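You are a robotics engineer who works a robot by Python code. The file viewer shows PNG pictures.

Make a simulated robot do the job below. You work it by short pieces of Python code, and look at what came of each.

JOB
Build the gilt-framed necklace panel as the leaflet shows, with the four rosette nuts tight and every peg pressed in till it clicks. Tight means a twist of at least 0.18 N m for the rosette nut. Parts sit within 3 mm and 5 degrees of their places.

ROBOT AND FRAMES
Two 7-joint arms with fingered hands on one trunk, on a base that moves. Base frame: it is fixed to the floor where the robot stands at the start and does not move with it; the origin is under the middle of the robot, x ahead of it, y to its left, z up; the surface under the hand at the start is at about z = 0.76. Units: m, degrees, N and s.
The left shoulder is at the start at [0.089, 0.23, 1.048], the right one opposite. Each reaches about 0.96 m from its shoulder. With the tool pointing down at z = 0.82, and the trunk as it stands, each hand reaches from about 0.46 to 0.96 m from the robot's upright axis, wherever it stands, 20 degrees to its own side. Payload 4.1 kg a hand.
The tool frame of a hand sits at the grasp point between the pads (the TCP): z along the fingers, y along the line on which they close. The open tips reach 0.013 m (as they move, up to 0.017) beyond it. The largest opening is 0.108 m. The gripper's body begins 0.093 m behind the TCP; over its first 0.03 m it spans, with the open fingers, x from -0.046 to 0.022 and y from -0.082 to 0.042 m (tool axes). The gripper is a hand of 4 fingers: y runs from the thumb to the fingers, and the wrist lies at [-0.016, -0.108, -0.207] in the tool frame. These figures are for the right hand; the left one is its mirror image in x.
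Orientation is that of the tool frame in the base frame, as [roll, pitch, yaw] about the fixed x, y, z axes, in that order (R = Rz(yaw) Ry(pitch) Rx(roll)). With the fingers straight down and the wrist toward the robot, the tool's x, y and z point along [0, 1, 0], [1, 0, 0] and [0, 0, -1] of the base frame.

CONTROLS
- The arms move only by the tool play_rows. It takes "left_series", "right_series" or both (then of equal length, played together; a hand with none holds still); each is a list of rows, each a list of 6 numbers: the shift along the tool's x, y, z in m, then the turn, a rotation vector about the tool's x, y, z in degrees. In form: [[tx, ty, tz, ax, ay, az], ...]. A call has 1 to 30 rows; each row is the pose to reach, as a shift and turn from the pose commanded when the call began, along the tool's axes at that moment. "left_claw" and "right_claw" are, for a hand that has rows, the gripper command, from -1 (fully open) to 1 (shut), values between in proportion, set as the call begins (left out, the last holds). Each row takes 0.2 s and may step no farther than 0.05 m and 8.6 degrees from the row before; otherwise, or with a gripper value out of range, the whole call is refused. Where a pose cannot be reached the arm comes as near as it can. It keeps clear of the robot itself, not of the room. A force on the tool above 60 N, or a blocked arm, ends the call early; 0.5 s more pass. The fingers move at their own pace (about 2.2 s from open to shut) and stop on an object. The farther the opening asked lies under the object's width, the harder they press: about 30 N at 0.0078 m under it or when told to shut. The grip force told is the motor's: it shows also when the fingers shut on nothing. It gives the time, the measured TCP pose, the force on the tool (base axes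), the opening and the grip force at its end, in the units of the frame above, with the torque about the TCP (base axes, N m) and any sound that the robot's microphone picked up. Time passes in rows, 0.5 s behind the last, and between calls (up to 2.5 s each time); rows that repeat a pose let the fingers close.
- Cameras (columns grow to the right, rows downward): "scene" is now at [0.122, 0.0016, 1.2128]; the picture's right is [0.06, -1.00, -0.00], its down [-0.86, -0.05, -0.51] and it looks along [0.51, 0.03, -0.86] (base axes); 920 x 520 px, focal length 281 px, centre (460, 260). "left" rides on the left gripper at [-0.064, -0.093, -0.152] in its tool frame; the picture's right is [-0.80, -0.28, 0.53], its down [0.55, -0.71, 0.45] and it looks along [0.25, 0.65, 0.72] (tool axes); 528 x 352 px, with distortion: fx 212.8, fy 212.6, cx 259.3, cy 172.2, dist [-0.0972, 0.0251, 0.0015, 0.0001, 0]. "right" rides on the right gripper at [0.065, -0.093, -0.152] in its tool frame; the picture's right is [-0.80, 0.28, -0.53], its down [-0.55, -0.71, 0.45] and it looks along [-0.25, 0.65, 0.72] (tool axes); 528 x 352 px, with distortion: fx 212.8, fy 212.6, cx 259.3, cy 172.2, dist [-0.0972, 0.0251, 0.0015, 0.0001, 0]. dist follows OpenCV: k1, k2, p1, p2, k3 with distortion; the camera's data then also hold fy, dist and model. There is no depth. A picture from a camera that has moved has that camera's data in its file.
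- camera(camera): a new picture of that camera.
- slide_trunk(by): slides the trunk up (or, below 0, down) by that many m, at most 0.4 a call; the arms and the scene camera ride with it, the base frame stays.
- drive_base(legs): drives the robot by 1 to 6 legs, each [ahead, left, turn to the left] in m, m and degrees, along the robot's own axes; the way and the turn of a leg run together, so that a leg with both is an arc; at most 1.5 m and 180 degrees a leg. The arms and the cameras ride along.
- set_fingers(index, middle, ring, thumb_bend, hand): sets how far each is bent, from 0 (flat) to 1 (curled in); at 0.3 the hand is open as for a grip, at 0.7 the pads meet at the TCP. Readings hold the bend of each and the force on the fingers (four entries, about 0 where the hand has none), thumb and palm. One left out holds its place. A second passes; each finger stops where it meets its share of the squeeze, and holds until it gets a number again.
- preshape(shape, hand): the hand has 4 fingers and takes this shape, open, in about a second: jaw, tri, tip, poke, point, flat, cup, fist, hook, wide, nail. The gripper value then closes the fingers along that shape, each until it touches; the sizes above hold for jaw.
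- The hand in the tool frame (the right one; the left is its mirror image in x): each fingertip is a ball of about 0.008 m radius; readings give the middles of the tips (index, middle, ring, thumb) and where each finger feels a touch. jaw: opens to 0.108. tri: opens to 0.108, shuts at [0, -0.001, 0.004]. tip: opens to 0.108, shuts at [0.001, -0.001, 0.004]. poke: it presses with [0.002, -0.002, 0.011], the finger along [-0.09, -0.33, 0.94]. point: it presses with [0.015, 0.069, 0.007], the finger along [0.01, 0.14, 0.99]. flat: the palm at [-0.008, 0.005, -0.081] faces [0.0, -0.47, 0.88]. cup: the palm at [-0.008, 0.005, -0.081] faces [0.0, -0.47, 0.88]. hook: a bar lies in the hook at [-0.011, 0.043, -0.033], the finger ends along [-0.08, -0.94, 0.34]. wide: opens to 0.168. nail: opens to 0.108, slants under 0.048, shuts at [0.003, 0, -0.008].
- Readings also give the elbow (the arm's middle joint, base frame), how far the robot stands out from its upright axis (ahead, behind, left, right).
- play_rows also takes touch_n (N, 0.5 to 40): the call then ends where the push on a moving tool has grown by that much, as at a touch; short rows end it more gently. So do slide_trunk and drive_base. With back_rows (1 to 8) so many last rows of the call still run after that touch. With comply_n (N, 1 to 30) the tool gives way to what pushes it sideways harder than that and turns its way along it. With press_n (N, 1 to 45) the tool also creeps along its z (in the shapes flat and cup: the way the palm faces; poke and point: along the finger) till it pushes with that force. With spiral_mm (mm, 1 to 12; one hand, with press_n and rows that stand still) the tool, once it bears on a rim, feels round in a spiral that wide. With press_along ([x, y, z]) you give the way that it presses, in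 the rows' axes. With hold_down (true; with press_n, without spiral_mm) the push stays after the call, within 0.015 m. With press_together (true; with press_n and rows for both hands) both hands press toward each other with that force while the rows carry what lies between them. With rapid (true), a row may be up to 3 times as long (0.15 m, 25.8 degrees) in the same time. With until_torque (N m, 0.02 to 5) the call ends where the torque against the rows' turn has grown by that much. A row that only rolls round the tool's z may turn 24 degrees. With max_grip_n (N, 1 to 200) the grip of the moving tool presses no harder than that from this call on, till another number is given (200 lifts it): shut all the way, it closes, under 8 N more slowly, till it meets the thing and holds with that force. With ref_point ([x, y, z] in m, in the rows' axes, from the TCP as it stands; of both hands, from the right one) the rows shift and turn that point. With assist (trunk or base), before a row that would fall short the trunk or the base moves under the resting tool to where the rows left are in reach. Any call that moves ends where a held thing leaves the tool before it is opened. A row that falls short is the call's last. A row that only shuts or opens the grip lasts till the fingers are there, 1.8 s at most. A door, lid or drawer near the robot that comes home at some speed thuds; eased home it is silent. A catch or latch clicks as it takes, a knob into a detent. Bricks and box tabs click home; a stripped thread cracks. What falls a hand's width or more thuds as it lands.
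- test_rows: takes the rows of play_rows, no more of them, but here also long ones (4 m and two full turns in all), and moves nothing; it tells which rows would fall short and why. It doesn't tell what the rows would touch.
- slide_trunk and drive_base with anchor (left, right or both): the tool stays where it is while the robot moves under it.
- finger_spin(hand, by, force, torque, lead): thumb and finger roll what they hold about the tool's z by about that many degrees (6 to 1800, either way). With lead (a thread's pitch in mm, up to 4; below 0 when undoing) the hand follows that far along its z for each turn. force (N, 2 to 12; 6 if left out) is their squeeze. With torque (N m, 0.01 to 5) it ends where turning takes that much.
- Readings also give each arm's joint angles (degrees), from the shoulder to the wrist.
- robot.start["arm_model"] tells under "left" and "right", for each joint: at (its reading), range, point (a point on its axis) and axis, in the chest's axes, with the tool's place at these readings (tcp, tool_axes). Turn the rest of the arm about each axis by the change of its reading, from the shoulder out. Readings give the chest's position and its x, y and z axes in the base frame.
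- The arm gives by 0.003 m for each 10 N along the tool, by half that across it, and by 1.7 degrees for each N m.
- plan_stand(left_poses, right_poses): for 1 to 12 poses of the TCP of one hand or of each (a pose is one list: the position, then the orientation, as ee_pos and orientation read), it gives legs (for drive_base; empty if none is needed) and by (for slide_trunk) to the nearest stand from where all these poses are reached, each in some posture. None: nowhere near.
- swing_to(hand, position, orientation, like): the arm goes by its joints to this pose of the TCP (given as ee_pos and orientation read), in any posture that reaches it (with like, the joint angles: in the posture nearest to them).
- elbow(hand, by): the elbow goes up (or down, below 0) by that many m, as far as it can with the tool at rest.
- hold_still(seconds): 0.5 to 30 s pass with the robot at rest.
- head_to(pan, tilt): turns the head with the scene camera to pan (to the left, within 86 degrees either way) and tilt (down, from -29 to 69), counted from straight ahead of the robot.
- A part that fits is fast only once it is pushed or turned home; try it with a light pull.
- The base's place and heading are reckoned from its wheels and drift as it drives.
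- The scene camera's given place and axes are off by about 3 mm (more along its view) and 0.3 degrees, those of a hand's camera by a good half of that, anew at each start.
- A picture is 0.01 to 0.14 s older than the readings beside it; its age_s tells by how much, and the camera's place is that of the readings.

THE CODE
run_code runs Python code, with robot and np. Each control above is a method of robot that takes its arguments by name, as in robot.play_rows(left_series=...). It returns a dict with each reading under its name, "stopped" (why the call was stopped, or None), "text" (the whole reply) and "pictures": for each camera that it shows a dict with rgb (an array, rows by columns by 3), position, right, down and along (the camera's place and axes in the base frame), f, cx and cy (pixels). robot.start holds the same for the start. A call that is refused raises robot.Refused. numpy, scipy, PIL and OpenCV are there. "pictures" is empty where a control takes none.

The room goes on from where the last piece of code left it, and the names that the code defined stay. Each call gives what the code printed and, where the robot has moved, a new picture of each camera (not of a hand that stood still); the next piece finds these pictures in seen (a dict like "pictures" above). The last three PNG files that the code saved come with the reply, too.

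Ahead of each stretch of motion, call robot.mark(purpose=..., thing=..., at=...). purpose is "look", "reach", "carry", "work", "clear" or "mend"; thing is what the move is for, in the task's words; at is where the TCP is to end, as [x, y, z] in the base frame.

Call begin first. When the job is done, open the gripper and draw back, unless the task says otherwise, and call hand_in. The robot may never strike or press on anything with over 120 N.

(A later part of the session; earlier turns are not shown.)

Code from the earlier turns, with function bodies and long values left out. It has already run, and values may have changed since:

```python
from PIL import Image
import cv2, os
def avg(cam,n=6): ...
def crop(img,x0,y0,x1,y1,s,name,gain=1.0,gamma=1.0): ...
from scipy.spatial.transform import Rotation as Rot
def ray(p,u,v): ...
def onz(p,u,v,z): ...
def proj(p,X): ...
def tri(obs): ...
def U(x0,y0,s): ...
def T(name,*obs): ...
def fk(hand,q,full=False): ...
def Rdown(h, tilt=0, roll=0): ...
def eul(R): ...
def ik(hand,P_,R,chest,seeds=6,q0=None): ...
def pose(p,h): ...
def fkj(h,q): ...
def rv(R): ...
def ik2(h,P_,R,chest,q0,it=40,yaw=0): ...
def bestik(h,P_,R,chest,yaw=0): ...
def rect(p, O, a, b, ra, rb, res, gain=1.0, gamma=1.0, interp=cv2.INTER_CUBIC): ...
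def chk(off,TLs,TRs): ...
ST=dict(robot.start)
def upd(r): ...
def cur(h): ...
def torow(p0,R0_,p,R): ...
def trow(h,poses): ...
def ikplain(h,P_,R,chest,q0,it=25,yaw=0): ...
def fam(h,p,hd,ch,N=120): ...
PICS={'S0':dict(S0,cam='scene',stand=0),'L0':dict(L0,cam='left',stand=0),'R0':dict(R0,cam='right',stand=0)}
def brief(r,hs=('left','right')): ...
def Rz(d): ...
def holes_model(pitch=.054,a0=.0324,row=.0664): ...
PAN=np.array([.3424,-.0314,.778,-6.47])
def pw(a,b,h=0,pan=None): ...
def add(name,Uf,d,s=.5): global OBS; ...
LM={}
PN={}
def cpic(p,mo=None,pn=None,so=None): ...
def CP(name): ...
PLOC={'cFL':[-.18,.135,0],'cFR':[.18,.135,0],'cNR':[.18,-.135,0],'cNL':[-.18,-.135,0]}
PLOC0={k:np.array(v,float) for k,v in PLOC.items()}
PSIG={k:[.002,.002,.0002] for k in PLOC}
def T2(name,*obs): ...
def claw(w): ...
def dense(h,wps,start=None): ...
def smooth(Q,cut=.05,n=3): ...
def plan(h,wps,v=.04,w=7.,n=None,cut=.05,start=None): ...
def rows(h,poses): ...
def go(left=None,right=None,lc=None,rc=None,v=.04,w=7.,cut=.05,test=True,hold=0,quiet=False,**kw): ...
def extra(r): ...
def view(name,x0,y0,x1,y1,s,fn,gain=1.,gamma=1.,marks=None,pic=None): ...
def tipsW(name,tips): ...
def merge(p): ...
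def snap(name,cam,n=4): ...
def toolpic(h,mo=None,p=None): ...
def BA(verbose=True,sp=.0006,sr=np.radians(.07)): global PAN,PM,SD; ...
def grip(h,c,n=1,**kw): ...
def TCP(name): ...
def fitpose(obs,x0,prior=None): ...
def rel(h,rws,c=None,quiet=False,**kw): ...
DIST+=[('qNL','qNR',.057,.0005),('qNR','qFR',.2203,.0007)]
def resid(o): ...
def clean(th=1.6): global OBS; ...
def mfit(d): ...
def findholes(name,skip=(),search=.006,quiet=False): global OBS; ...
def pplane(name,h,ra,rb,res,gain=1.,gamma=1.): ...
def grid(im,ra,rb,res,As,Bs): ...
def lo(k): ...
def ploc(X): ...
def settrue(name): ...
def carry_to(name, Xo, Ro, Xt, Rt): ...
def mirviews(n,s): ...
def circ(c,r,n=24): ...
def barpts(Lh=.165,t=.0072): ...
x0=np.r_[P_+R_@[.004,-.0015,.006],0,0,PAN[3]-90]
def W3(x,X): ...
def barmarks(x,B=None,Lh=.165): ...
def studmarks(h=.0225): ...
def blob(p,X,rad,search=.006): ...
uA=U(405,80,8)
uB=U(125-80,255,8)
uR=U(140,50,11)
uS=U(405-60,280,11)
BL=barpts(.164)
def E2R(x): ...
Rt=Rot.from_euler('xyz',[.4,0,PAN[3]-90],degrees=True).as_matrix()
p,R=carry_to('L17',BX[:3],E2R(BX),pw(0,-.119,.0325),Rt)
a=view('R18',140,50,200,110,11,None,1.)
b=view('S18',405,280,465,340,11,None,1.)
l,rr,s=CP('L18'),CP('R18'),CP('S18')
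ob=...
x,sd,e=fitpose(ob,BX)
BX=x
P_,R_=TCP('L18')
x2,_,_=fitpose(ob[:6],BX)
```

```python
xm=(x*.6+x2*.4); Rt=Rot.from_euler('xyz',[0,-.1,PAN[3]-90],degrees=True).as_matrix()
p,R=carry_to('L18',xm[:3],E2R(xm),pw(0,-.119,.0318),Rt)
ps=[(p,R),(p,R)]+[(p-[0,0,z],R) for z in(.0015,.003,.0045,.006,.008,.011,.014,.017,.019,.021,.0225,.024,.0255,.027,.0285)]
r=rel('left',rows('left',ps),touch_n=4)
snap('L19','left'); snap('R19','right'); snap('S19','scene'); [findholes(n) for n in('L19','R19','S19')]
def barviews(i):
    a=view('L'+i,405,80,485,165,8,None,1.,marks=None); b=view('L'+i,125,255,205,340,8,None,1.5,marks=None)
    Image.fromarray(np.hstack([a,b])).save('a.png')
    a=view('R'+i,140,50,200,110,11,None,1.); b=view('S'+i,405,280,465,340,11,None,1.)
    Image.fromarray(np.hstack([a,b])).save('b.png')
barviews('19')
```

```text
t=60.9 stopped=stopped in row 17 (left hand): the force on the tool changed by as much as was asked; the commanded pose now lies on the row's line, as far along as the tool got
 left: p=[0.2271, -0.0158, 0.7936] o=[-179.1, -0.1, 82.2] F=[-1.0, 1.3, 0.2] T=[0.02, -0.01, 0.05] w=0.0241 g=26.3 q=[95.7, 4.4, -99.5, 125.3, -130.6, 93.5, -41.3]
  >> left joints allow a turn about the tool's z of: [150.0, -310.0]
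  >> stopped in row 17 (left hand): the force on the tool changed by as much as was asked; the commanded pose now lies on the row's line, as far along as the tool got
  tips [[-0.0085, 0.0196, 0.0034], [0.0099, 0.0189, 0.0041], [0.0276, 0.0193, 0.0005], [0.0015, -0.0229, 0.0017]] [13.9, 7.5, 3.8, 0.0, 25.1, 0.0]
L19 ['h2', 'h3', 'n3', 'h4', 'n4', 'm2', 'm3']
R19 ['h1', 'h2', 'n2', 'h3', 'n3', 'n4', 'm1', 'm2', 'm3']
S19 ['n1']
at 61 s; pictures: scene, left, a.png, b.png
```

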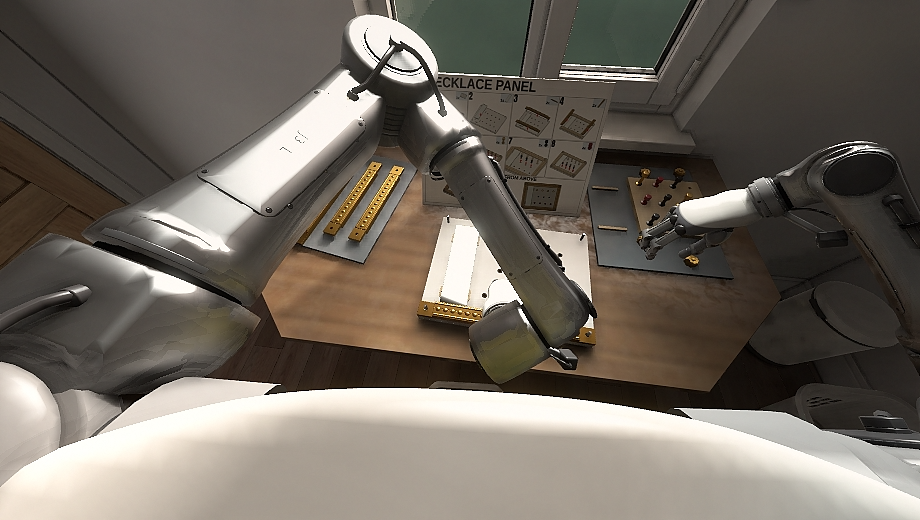

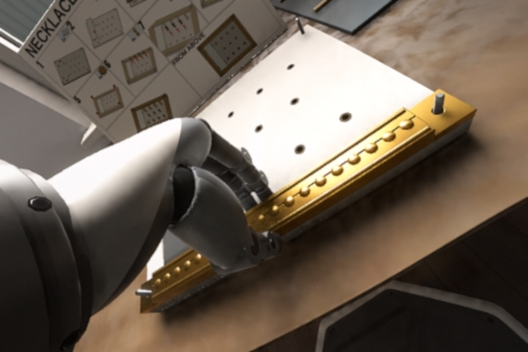

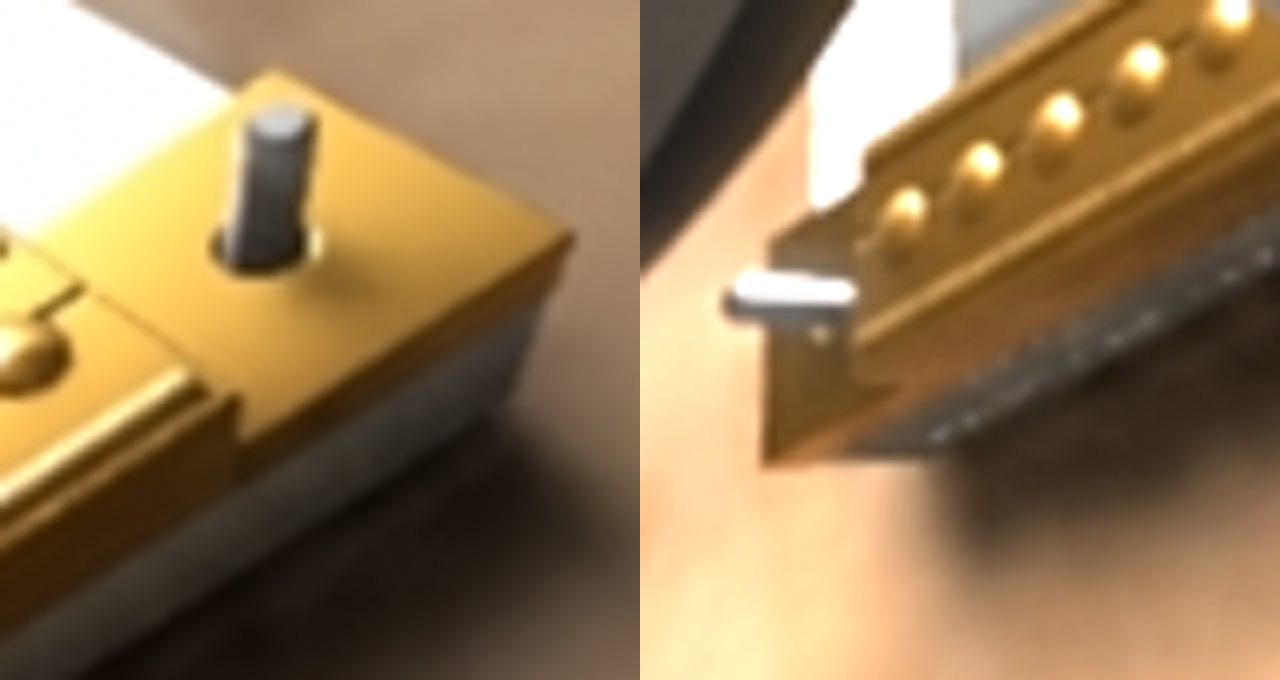

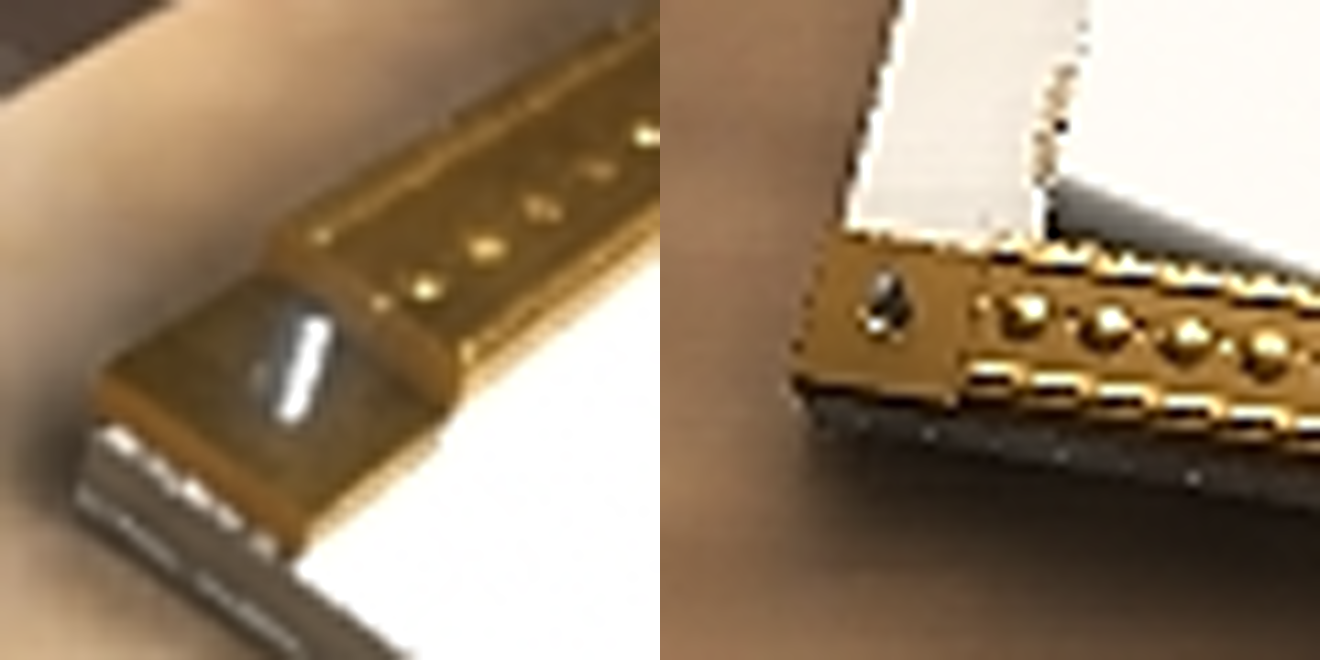

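```python
add('L19',uA,dict(sNR=(281,122)),.3); add('R19',uR,dict(sNR=(310,312)),.6); add('L19',uB,dict(sNL=(736,297)),.5); add('S19',uS,dict(sNL=(886,282)),.7)
for k,v in dict(sNR=(.164,-.119,.023),sNL=(-.164,-.119,.023)).items(): PLOC[k]=np.array(v); PLOC0[k]=np.array(v); PSIG[k]=[.001,.001,.002]
BA(False); clean(); print(PLOC)
CH=lambda: np.array(ST['chest position'])+[.003,0,-.003]
def track(h,q,poses):
    out=[]
    for p,R in poses:
        q,e,mg,ps=ik2(h,p,R,CH(),q,it=8); out.append((q,e,mg))
    return out
L2c=(LM['L2n']+LM['L2f'])/2; d=LM['L2f']-LM['L2n']; L2h=np.degrees(np.arctan2(d[1],d[0])); print(L2c,L2h)
for A,hA,B in [([.30,.30,.95],0,[L2c[0]-.03,L2c[1],.93]),([.23,-.016,.90],-7,[L2c[0]-.03,L2c[1],.93]),([.36,.42,.97],0,[.45,.45,.97])]:
    qa=track('left',np.array(ST['left_joint angles']),plan('left',[([.227,-.016,.87],-7),(A,hA)]))[-1][0]
    qb=ik2('left',B,Rdown(L2h-90),CH(),[57,53,-52,58,113,-88,-94])[0]
    print(qa.round(0),qb.round(0))
    for t in np.linspace(0,1,9):
        p,R,ps,_=fkj('left',qa+(qb-qa)*t); print('  ',(p+CH()).round(2),R[:,2].round(1),(ps[5]+CH()).round(2))
```

```text
{'cFL': array([-0.1799,  0.1349, -0.    ]), 'cFR': array([ 0.1801,  0.1348, -0.0001]), 'cNR': array([ 0.1797, -0.1346, -0.0001]), 'cNL': array([-0.18  , -0.1345,  0.    ]), 'sNR': array([ 0.1641, -0.119 ,  0.023 ]), 'sNL': array([-0.164 , -0.1187,  0.0229])}
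[0.5775 0.4506 0.777 ] -14.818895459803715
[ 114.   86. -113.  144. -124.   65.  -82.] [ 63.  67. -51.  75. 122. -92. -82.]
   [0.35 0.32 0.96] [ 0.1 -0.  -1. ] [0.23 0.32 1.16]
   [0.32 0.2  0.99] [-0.3 -0.5 -0.8] [0.27 0.3  1.19]
   [0.37 0.1  1.11] [-0.2 -0.9 -0.3] [0.32 0.3  1.23]
   [0.49 0.1  1.25] [ 0.1 -1.   0.3] [0.39 0.31 1.27]
   [0.65 0.21 1.32] [ 0.6 -0.6  0.6] [0.45 0.34 1.29]
   [0.75 0.37 1.27] [0.9 0.  0.4] [0.51 0.39 1.29]
   [0.75 0.49 1.12] [ 0.9  0.5 -0.2] [0.56 0.46 1.26]
   [0.66 0.51 0.98] [ 0.5  0.4 -0.8] [0.58 0.51 1.2 ]
   [0.55 0.45 0.93] [ 0.  0. -1.] [0.59 0.55 1.14]
[ 117.   10.  -94.  130. -113.   83.  -38.] [ 63.  67. -51.  75. 122. -92. -82.]
   [ 0.23 -0.02  0.9 ] [-0.  0. -1.] [0.12 0.01 1.11]
   [ 0.12 -0.05  0.93] [-0.6 -0.2 -0.8] [ 0.16 -0.01  1.16]
   [ 0.11 -0.16  1.07] [-0.8 -0.6 -0.2] [ 0.23 -0.02  1.22]
   [ 0.27 -0.22  1.23] [-0.3 -0.9  0.4] [0.33 0.   1.26]
   [ 0.52 -0.15  1.31] [ 0.4 -0.7  0.5] [0.45 0.07 1.28]
   [0.73 0.04 1.24] [ 0.9 -0.2  0.2] [0.54 0.17 1.27]
   [0.78 0.26 1.09] [ 0.9  0.2 -0.4] [0.6  0.3  1.23]
   [0.69 0.39 0.96] [ 0.5  0.3 -0.8] [0.61 0.43 1.18]
   [0.55 0.45 0.93] [ 0.  0. -1.] [0.59 0.55 1.14]
[ 102.  109. -106.  133. -109.   50. -126.] [ 53.  81. -42.  99. 128. -88. -73.]
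   [0.36 0.42 0.97] [-0.  0. -1.] [0.25 0.44 1.18]
   [0.38 0.3  1.05] [-0.  -0.6 -0.8] [0.28 0.42 1.22]
   [0.44 0.24 1.18] [ 0.1 -1.  -0.3] [0.31 0.42 1.25]
   [0.53 0.28 1.29] [ 0.4 -0.9  0.3] [0.35 0.44 1.28]
   [0.62 0.39 1.32] [ 0.7 -0.4  0.5] [0.39 0.46 1.3 ]
   [0.66 0.51 1.25] [0.9 0.1 0.3] [0.43 0.5  1.29]
   [0.64 0.56 1.12] [ 0.9  0.4 -0.3] [0.46 0.53 1.26]
   [0.56 0.53 1.  ] [ 0.5  0.3 -0.8] [0.48 0.54 1.22]
   [0.45 0.45 0.97] [ 0.  0. -1.] [0.49 0.55 1.18]
at 61 s; pictures: none, as the robot has not moved
```

```python
robot.mark(purpose='clear',thing='long frame bar (near side)',at=[.36,.36,.95])
r=rel('left',[[0]*6]*2,c=claw(.056),quiet=True); print(r['left_width'])
p0=cur('left')[0]
r=go(left=[([p0[0],p0[1],.87],-7),([.33,.18,.93],-7),([.38,.38,.95],-7)],v=.045)
snap('S20','scene'); snap('L20','left'); findholes('S20'); findholes('L20')
view('S20',400,200,620,360,6,'a.png'); view('L20',0,0,528,352,2,'b.png')
```

```text
0.0552
t=66.0 stopped=None
 left: p=[0.38, 0.3813, 0.9511] o=[-179.8, 0.2, 82.7] F=[0.2, 0.2, 0.6] T=[-0.05, 0.01, 0.0] w=0.0552 g=0.1 q=[114.6, 98.3, -122.9, 131.2, -114.3, 42.9, -121.5]
  >> left joints allow a turn about the tool's z of: [10.0, -320.0]
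S20 ['h1', 'n1', 'h2', 'n2', 'h3', 'n3', 'h4', 'n4', 'm1', 'm2', 'm3']
L20 ['h1']
at 66 s; pictures: scene, left, a.png, b.png
```

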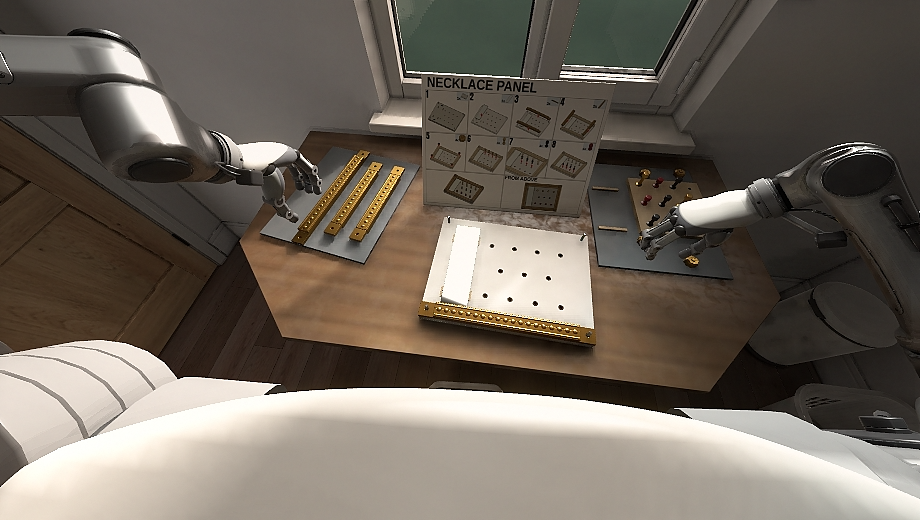

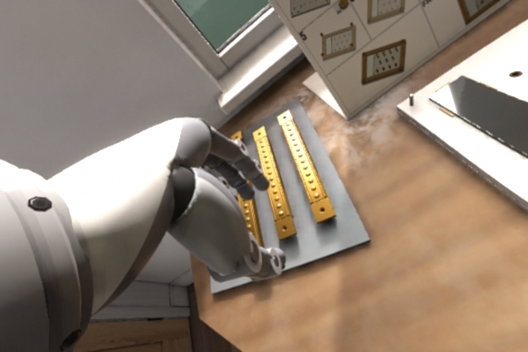

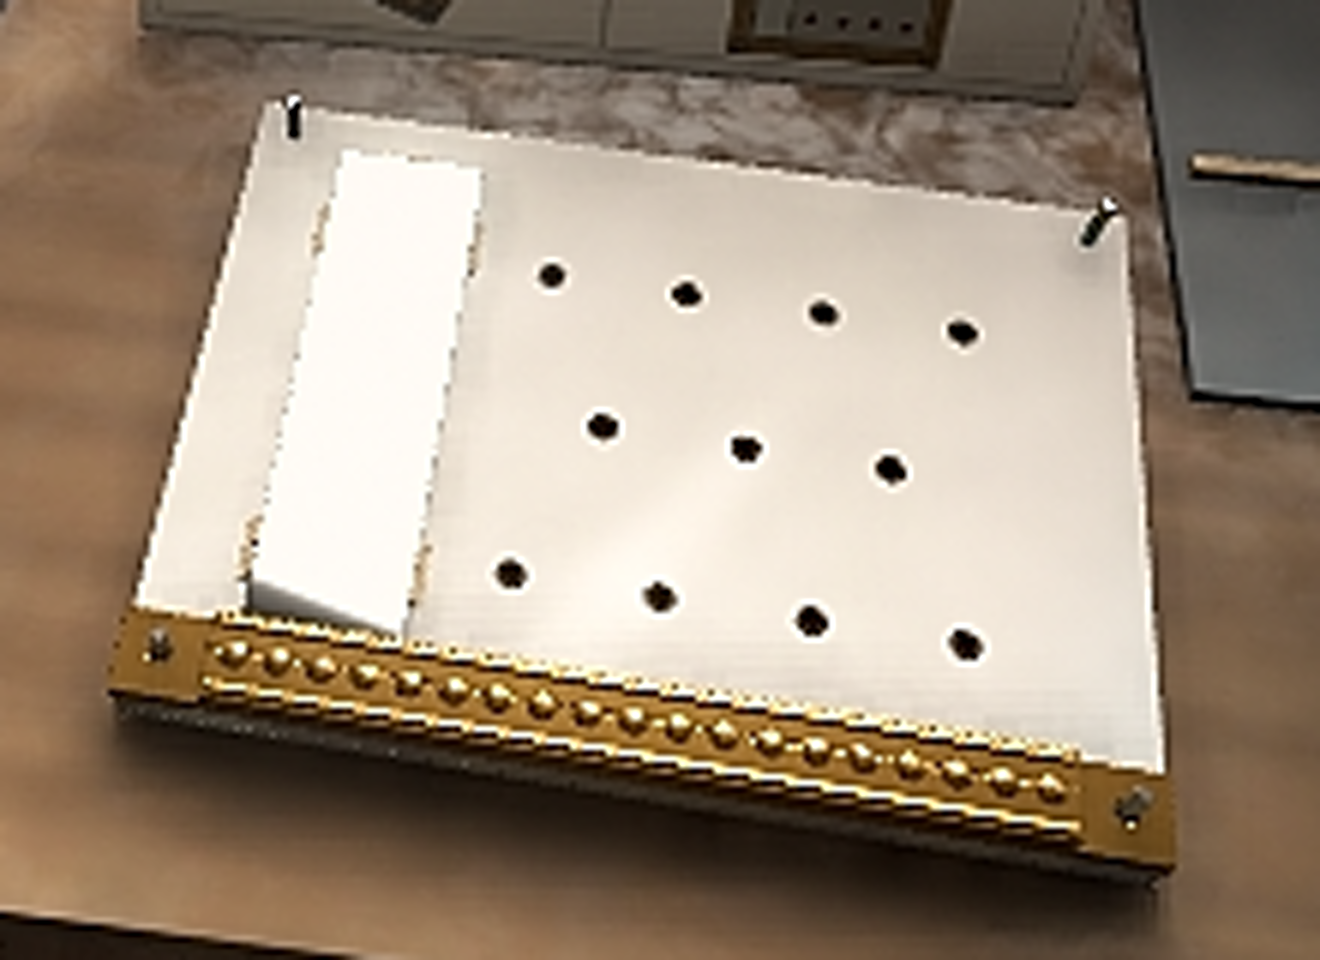

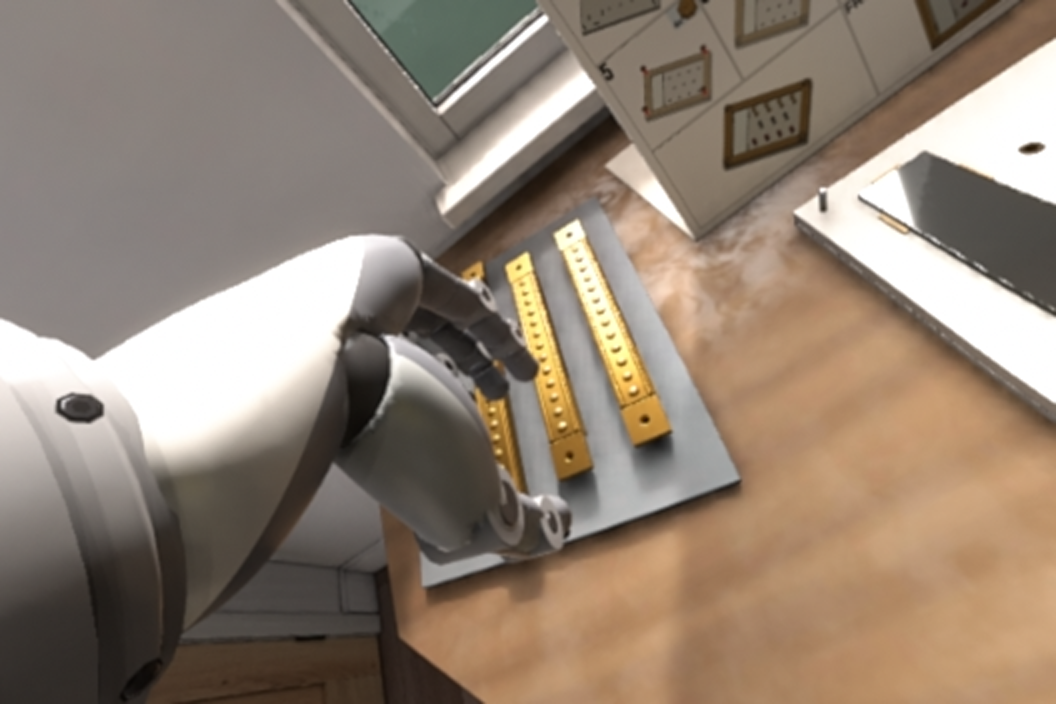

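```python
qa=np.array(ST['left_joint angles']); B=[.53,.462,.90]
qb=ik2('left',B,Rdown(L2h-90),CH(),[70,70,-80,80,128,-70,-94],it=12)[0]; print(qb.round(0))
pp=np.array([fkj('left',qa+(qb-qa)*t)[0]+CH() for t in np.linspace(0,1,11)]); print(pp.round(2))
robot.mark(purpose='reach',thing='long frame bar (far side)',at=[L2c[0],L2c[1],.783])
if pp[:,0].max()<.76 and pp[:,2].min()>.88:
    try:
        r=upd(robot.swing_to(hand='left',position=B,orientation=eul(Rdown(L2h-90)),like=qb.tolist())); brief(r,('left',)); extra(r)
        snap('L21','left'); view('L21',200,30,528,352,4,'a.png',marks=LM)
    except robot.Refused as e: print('refused',e)
```

```text
[ 69.  71. -70.  77. 131. -82. -89.]
[[0.38 0.38 0.95]
 [0.4  0.29 1.  ]
 [0.45 0.24 1.08]
 [0.53 0.23 1.17]
 [0.62 0.29 1.24]
 [0.7  0.39 1.26]
 [0.74 0.5  1.21]
 [0.73 0.57 1.11]
 [0.68 0.59 1.  ]
 [0.61 0.54 0.92]
 [0.53 0.46 0.9 ]]
t=71.1 stopped=None
 left: p=[0.5298, 0.4621, 0.9006] o=[179.9, 0.0, -14.7] F=[-0.1, 1.2, -0.1] T=[-0.05, 0.01, 0.01] w=0.0554 g=0.1 q=[66.6, 70.8, -65.5, 77.6, 128.7, -83.2, -87.9]
at 71 s; pictures: scene, left, a.png
```

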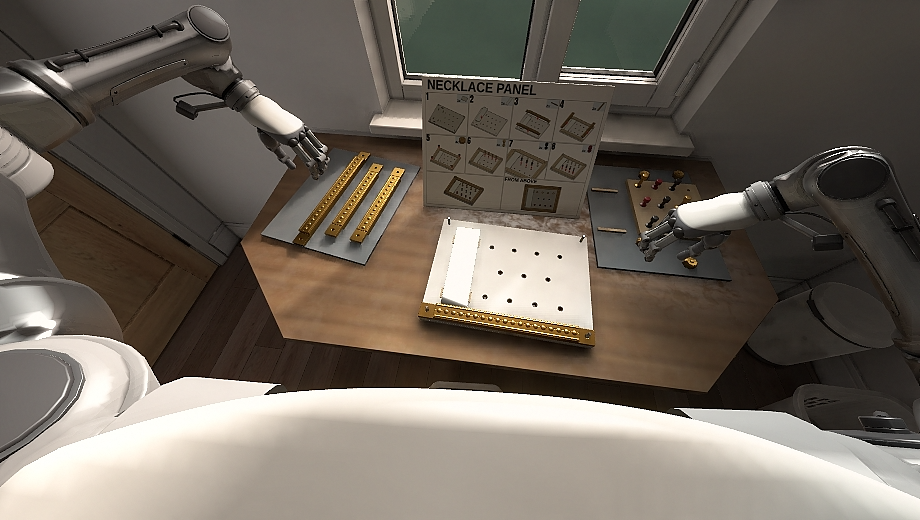

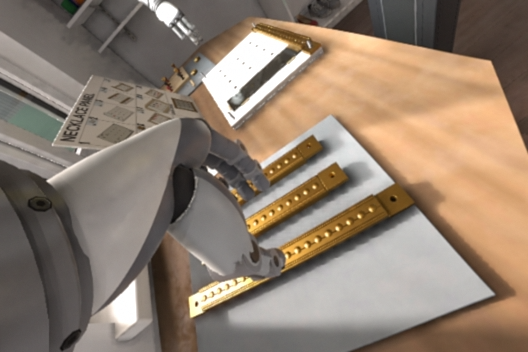

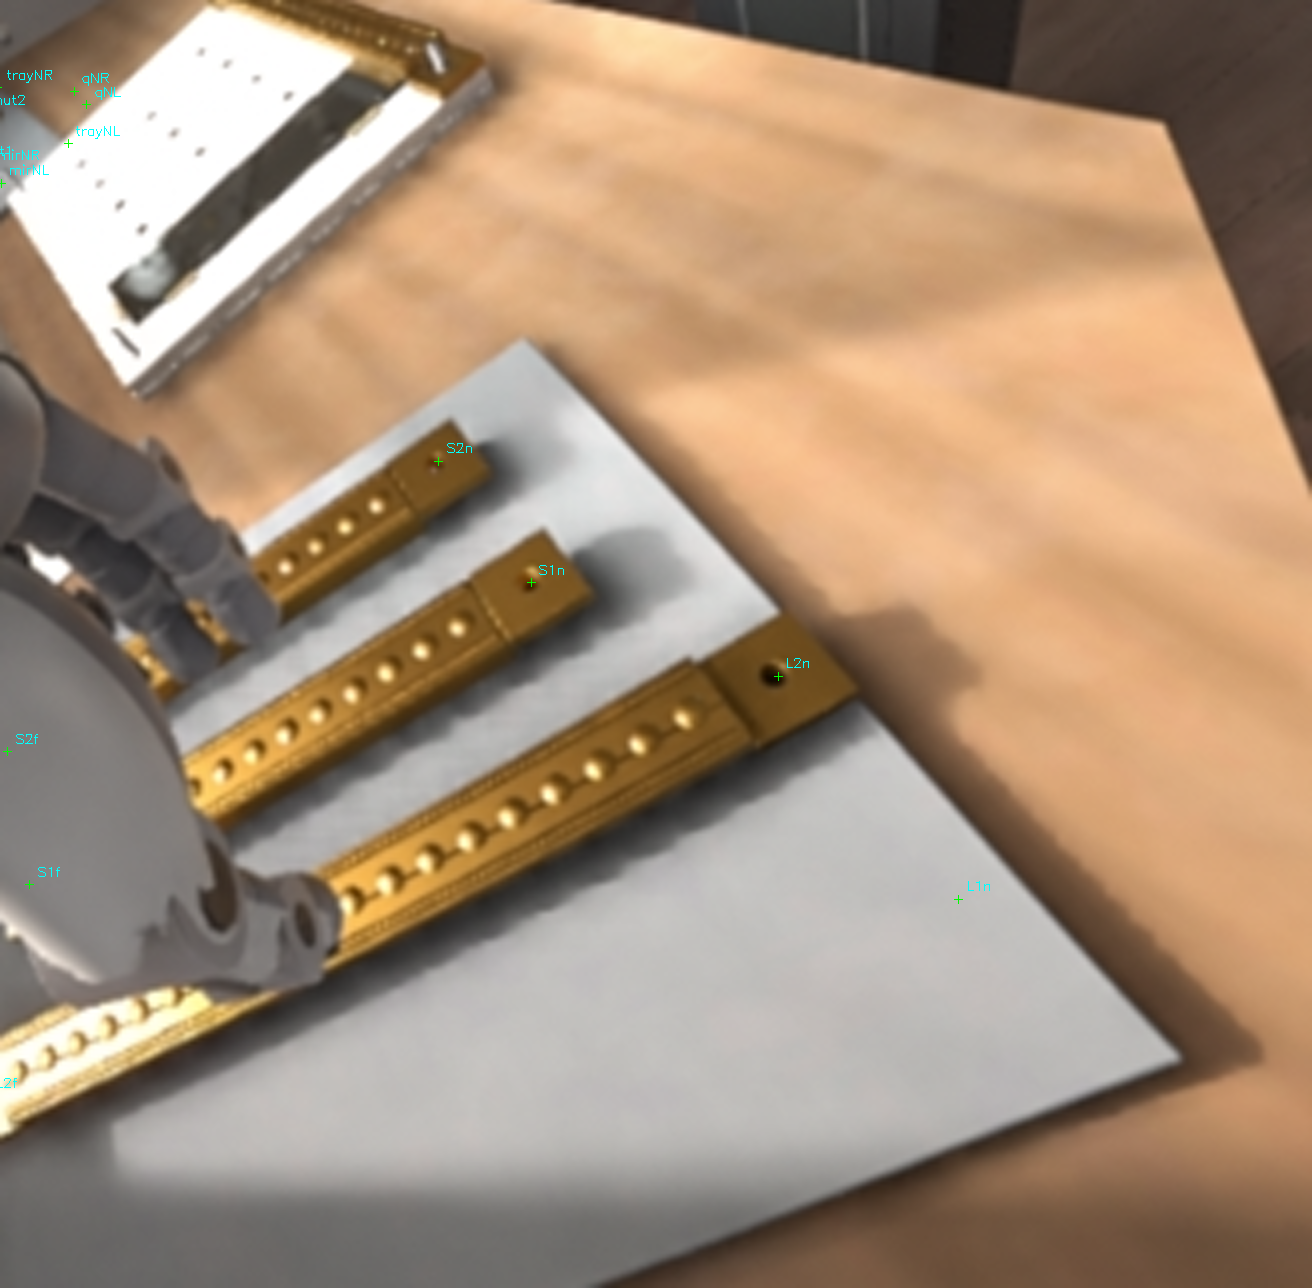

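```python
u=U(200,30,4); add('L21',u,dict(L2n=(773,674),S1n=(531,578),S2n=(436,461)),.35); add('L21',U(0,0,1),dict(L2f=(196.3,303.5)),.6)
add('L20',U(0,0,2),dict(S2n=(645,419),S1n=(570,458),S2f=(570,235),S1f=(520,267),cFL=(794,211)),.5)
BA(False); clean()
L2c=(LM['L2n']+LM['L2f'])/2; d=LM['L2f']-LM['L2n']; L2h=np.degrees(np.arctan2(d[1],d[0])); print(L2c,L2h)
Rg=Rdown(L2h-90); g=L2c-Rg@[.003,0,0]; g[2]=.7827
settrue('L21')
r=go(left=[([g[0],g[1],.84],Rg),(g,Rg)],v=.028,cut=.02)
if r:
    print(r['left_fingertips'],r['left_finger forces'])
    snap('L22','left'); view('L22',200,30,528,352,4,'a.png',marks=LM)
    P_,R_=TCP('L22'); print([R_.T@(LM[k]-P_) for k in('L2n','L2f')])
```

```text
[0.5776 0.45   0.777 ] -14.663547668181808
t=73.4 stopped=None
 left: p=[0.5742, 0.4495, 0.7832] o=[-180.0, 0.0, -14.7] F=[0.0, -0.2, 0.7] T=[0.03, 0.02, 0.0] w=0.0554 g=0.1 q=[62.4, 55.1, -66.4, 56.7, 123.2, -82.0, -98.5]
  >> left joints allow a turn about the tool's z of: [90.0, -60.0]
[[-0.0086, 0.0349, 0.0041], [0.01, 0.0365, 0.0039], [0.0279, 0.0366, 0.0001], [0.0045, -0.0374, 0.003]] [0.0, 0.0, 0.0, 0.0, 0.1, 0.0]
[array([-0.1609, -0.0007,  0.0062]), array([ 0.1671, -0.0004,  0.0061])]
at 73 s; pictures: scene, left, a.png
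```

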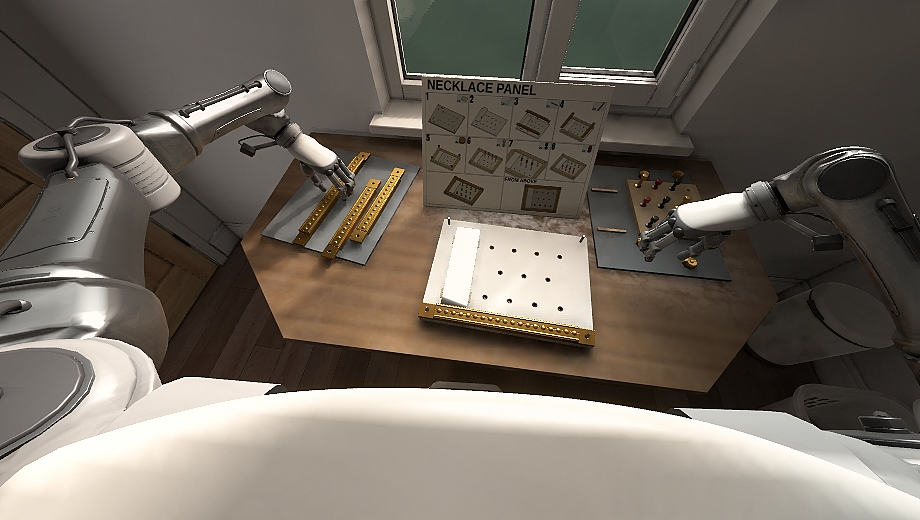

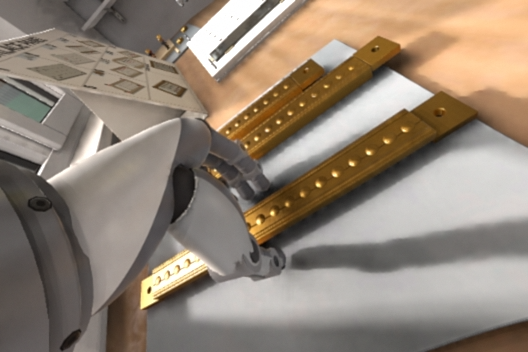

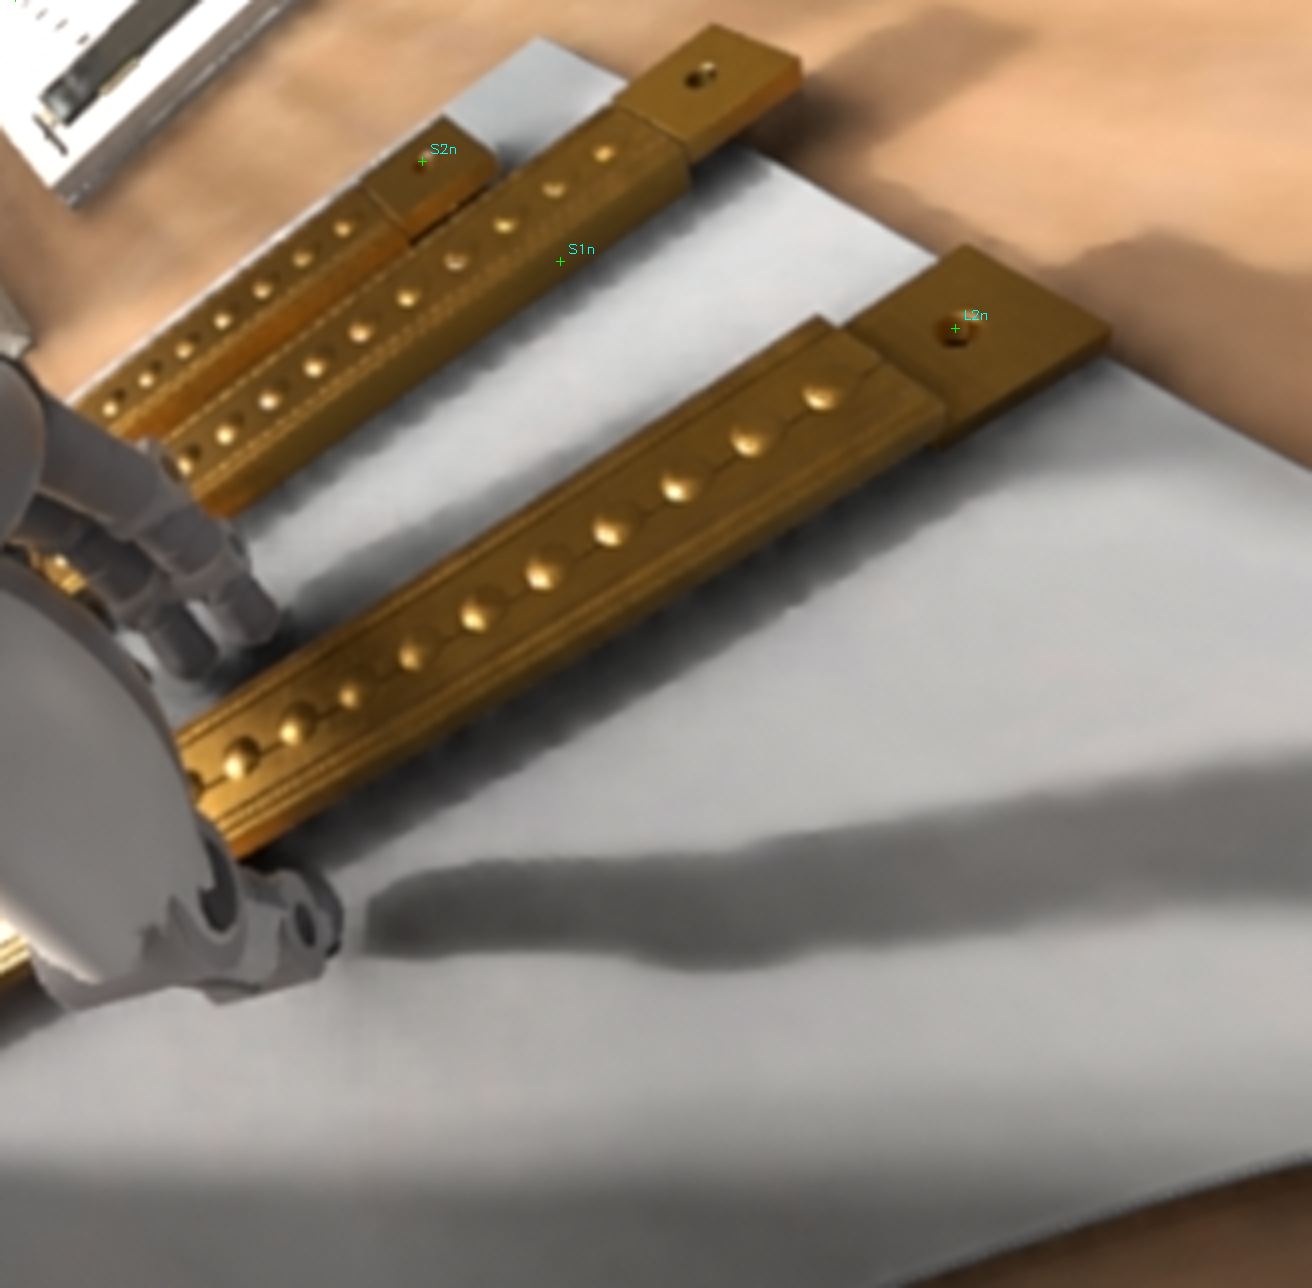

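```python
print(r['text'])
snap('S22','scene'); findholes('S22')
u=U(200,30,4); add('L22',u,dict(L2n=(959,328),S2n=(424,161)),.35); add('L22',U(0,0,1),dict(L2f=(149.3,290)),.6)
BA(False); clean()
view('S22',280,140,430,280,8,'a.png',1.3,marks={k:LM[k] for k in['S1n','S1f','S2n','S2f','L2n','L2f']})
a=CP('S22'); Image.fromarray(rect(a,[.53,.38,.784],[0,-1,0],[1,0,0],(-.17,.17),(-.22,.24),.0004,1.3)).save('b.png')
print(onz(CP('L22'),*u(701,75),LM['S2n'][2]))
```

```text
time_s: 73.4
left_ee_pos: [0.5742, 0.4495, 0.7832]
left_orientation: [-180.0, 0.0, -14.7]
left_contact_force: [0.0, -0.2, 0.7]
left_wrist_torque: [0.03, 0.02, 0.0]
left_width: 0.0554
left_finger_force: 0.1
left_shape: jaw
left_bend: [0.5, 0.49, 0.49, 0.49]
left_finger forces: [0.0, 0.0, 0.0, 0.0, 0.1, 0.0]
left_fingertips: [[-0.0086, 0.0349, 0.0041], [0.01, 0.0365, 0.0039], [0.0279, 0.0366, 0.0001], [0.0045, -0.0374, 0.003]]
left_joint angles: [62.4, 55.1, -66.4, 56.7, 123.2, -82.0, -98.5]
left_elbow: [0.288, 0.5377, 1.0987]
right_ee_pos: [0.3596, -0.3338, 0.8598]
right_orientation: [179.8, -0.2, 174.8]
right_contact_force: [-0.7, 0.1, -0.3]
right_wrist_torque: [0.01, 0.01, -0.02]
right_width: 0.0499
right_finger_force: 0.0
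right_shape: tri
right_bend: [0.52, 0.51, 0.95, 0.5]
right_finger forces: [0.0, 0.0, 0.1, 0.0, 0.1, 0.1]
right_fingertips: [[0.0105, 0.0317, 0.0043], [-0.0096, 0.0336, 0.0047], [-0.0268, -0.0078, -0.0595], [-0.0033, -0.0325, 0.0028]]
right_joint angles: [5.1, 62.8, 5.1, 120.6, 100.8, -89.3, -50.8]
right_elbow: [0.0354, -0.5197, 0.9859]
left joints allow a turn about the tool's z of: [90.0, -60.0]
trunk travel left (down, up): [-0.662, 0.278]
robot x, y, heading: [-0.0892, 0.0621, -0.1]
stands out: [0.753, 0.289, 0.547, 0.663]
chest position: [-0.0854, 0.0596, 1.1549]
chest axes: [[1.0, 0.0014, -0.0037], [-0.0014, 1.0, 0.0003], [0.0037, -0.0003, 1.0]]
head pan, tilt: [3.2, 58.9]
S22 ['h1', 'n1', 'h2', 'n2', 'h3', 'n3', 'h4', 'n4', 'm1', 'm2', 'm3']
[0.3808 0.4036 0.7853]
at 73 s; pictures: a.png, b.png
```

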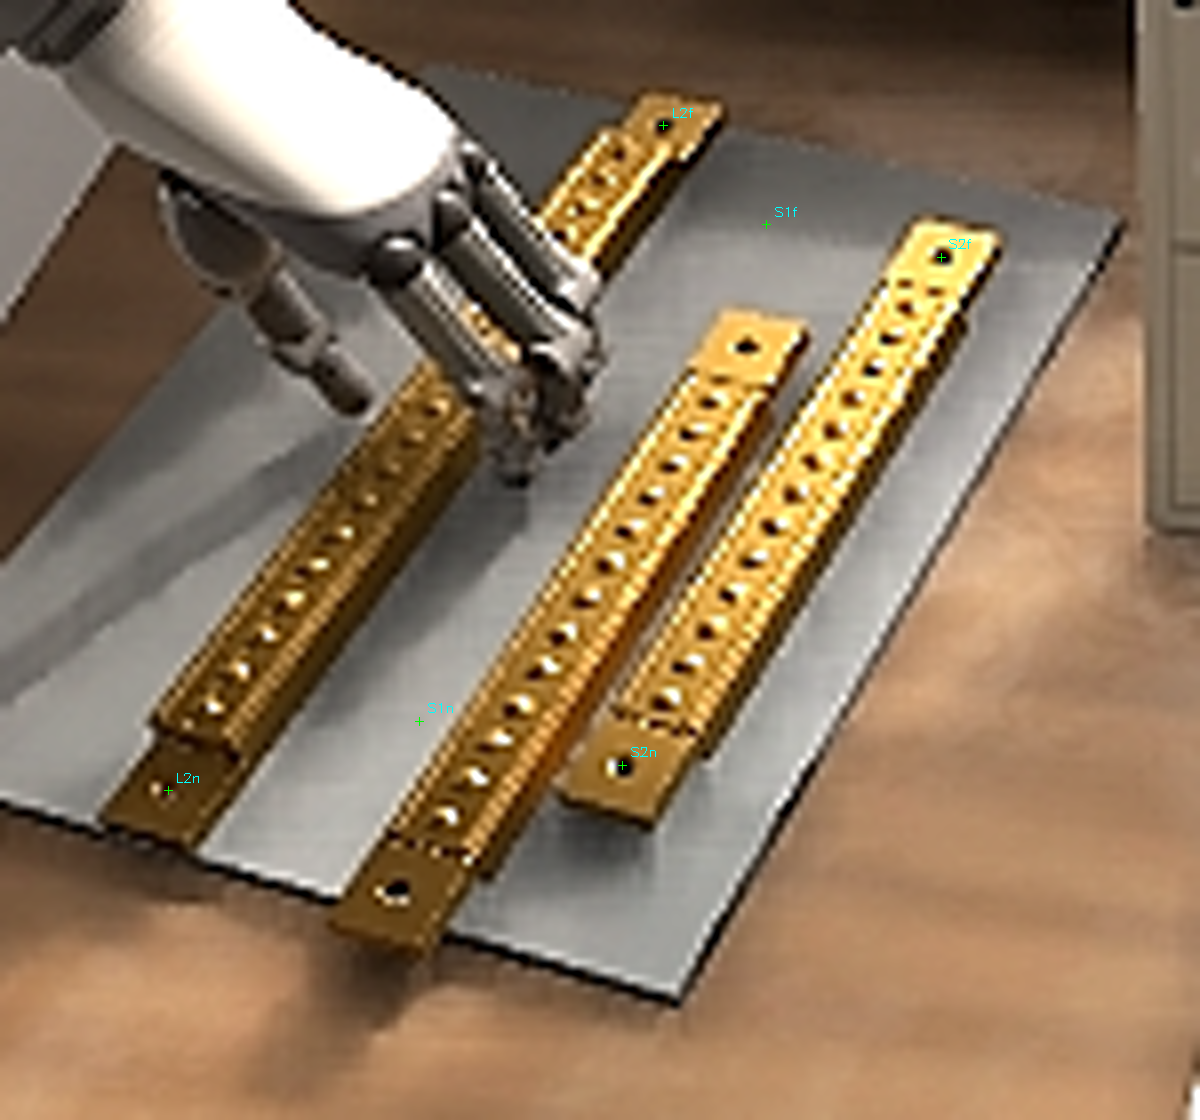

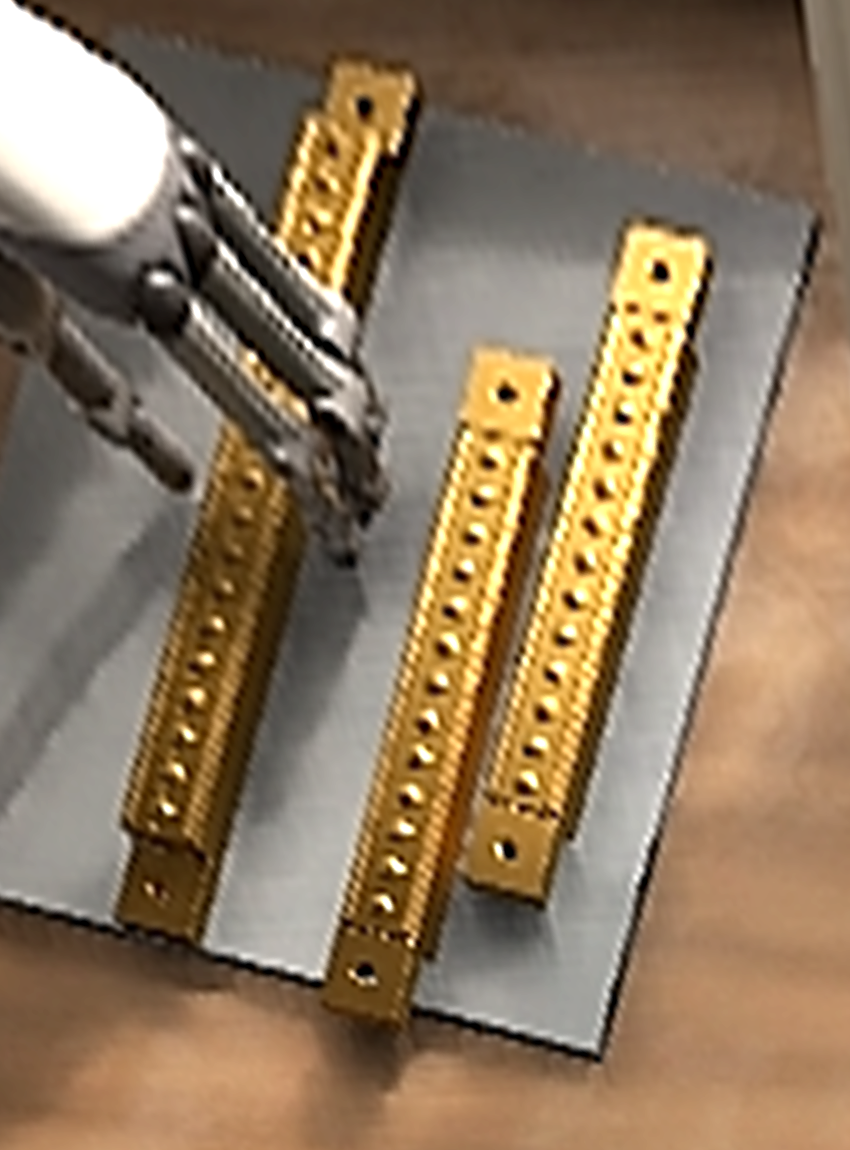

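```python
r=rel('left',[[0]*6]*2,c=1.0,max_grip_n=28)
hd=PAN[3]; Rn=Rdown(hd); tg=pw(0,.119,0)-Rn@[.003,-.001,0]
robot.mark(purpose='carry',thing='long frame bar (far side)',at=[tg[0],tg[1],.794])
p0=cur('left')[0]
r=go(left=[([p0[0],p0[1],.84],L2h-90),([.42,.36,.85],-70),([.40,.15,.85],-25),([tg[0]-.005,tg[1],.84],hd),([tg[0],tg[1],.825],hd)],v=.036,w=6,cut=.04)
if r:
    print(r['left_fingertips'],r['left_finger forces'])
    snap('L23','left'); snap('R23','right'); snap('S23','scene'); [findholes(n) for n in('L23','R23','S23')]
    a=view('L23',405,80,485,165,8,None,1.,marks=None); b=view('L23',125,255,205,340,8,None,1.5,marks=None)
    Image.fromarray(np.hstack([a,b])).save('a.png')
    view('S23',420,190,620,270,7,'b.png')
    view('R23',220,60,350,200,8,'c.png')
```

```text
t=75.7 stopped=None
 left: p=[0.5741, 0.4496, 0.7834] o=[179.9, 0.0, -14.7] F=[0.0, 0.0, 0.6] T=[-0.03, 0.07, 0.04] w=0.0213 g=28.2 q=[62.4, 55.1, -66.4, 56.5, 123.2, -82.1, -98.5]
  >> left joints allow a turn about the tool's z of: [90.0, -60.0]
  tips [[-0.0079, 0.0176, 0.004], [0.0102, 0.018, 0.004], [0.0267, 0.0168, 0.0012], [0.0009, -0.0238, 0.0034]] [15.5, 8.9, 4.3, 0.1, 28.1, 0.0]
t=80.6 stopped=None
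 left: p=[0.4606, -0.0424, 0.8231] o=[180.0, -0.3, 83.1] F=[0.0, 0.6, -0.4] T=[-0.04, -0.01, 0.03] w=0.0208 g=27.3 q=[61.2, 17.8, -77.0, 110.7, 24.9, -95.8, 91.4]
  >> left joints allow a turn about the tool's z of: [250.0, -80.0]
[[-0.0094, 0.018, 0.0046], [0.0092, 0.0182, 0.0041], [0.0272, 0.0177, 0.0012], [0.0009, -0.0238, 0.0034]] [15.0, 7.4, 4.8, 0.0, 27.0, 0.0]
L23 ['h1', 'h2', 'h3', 'h4', 'm3']
R23 ['n1', 'h2', 'n2', 'h3', 'n3', 'n4', 'm1', 'm2', 'm3']
S23 ['n1', 'n2', 'n3', 'n4', 'm1', 'm2', 'm3']
at 81 s; pictures: scene, left, a.png, b.png, c.png
```

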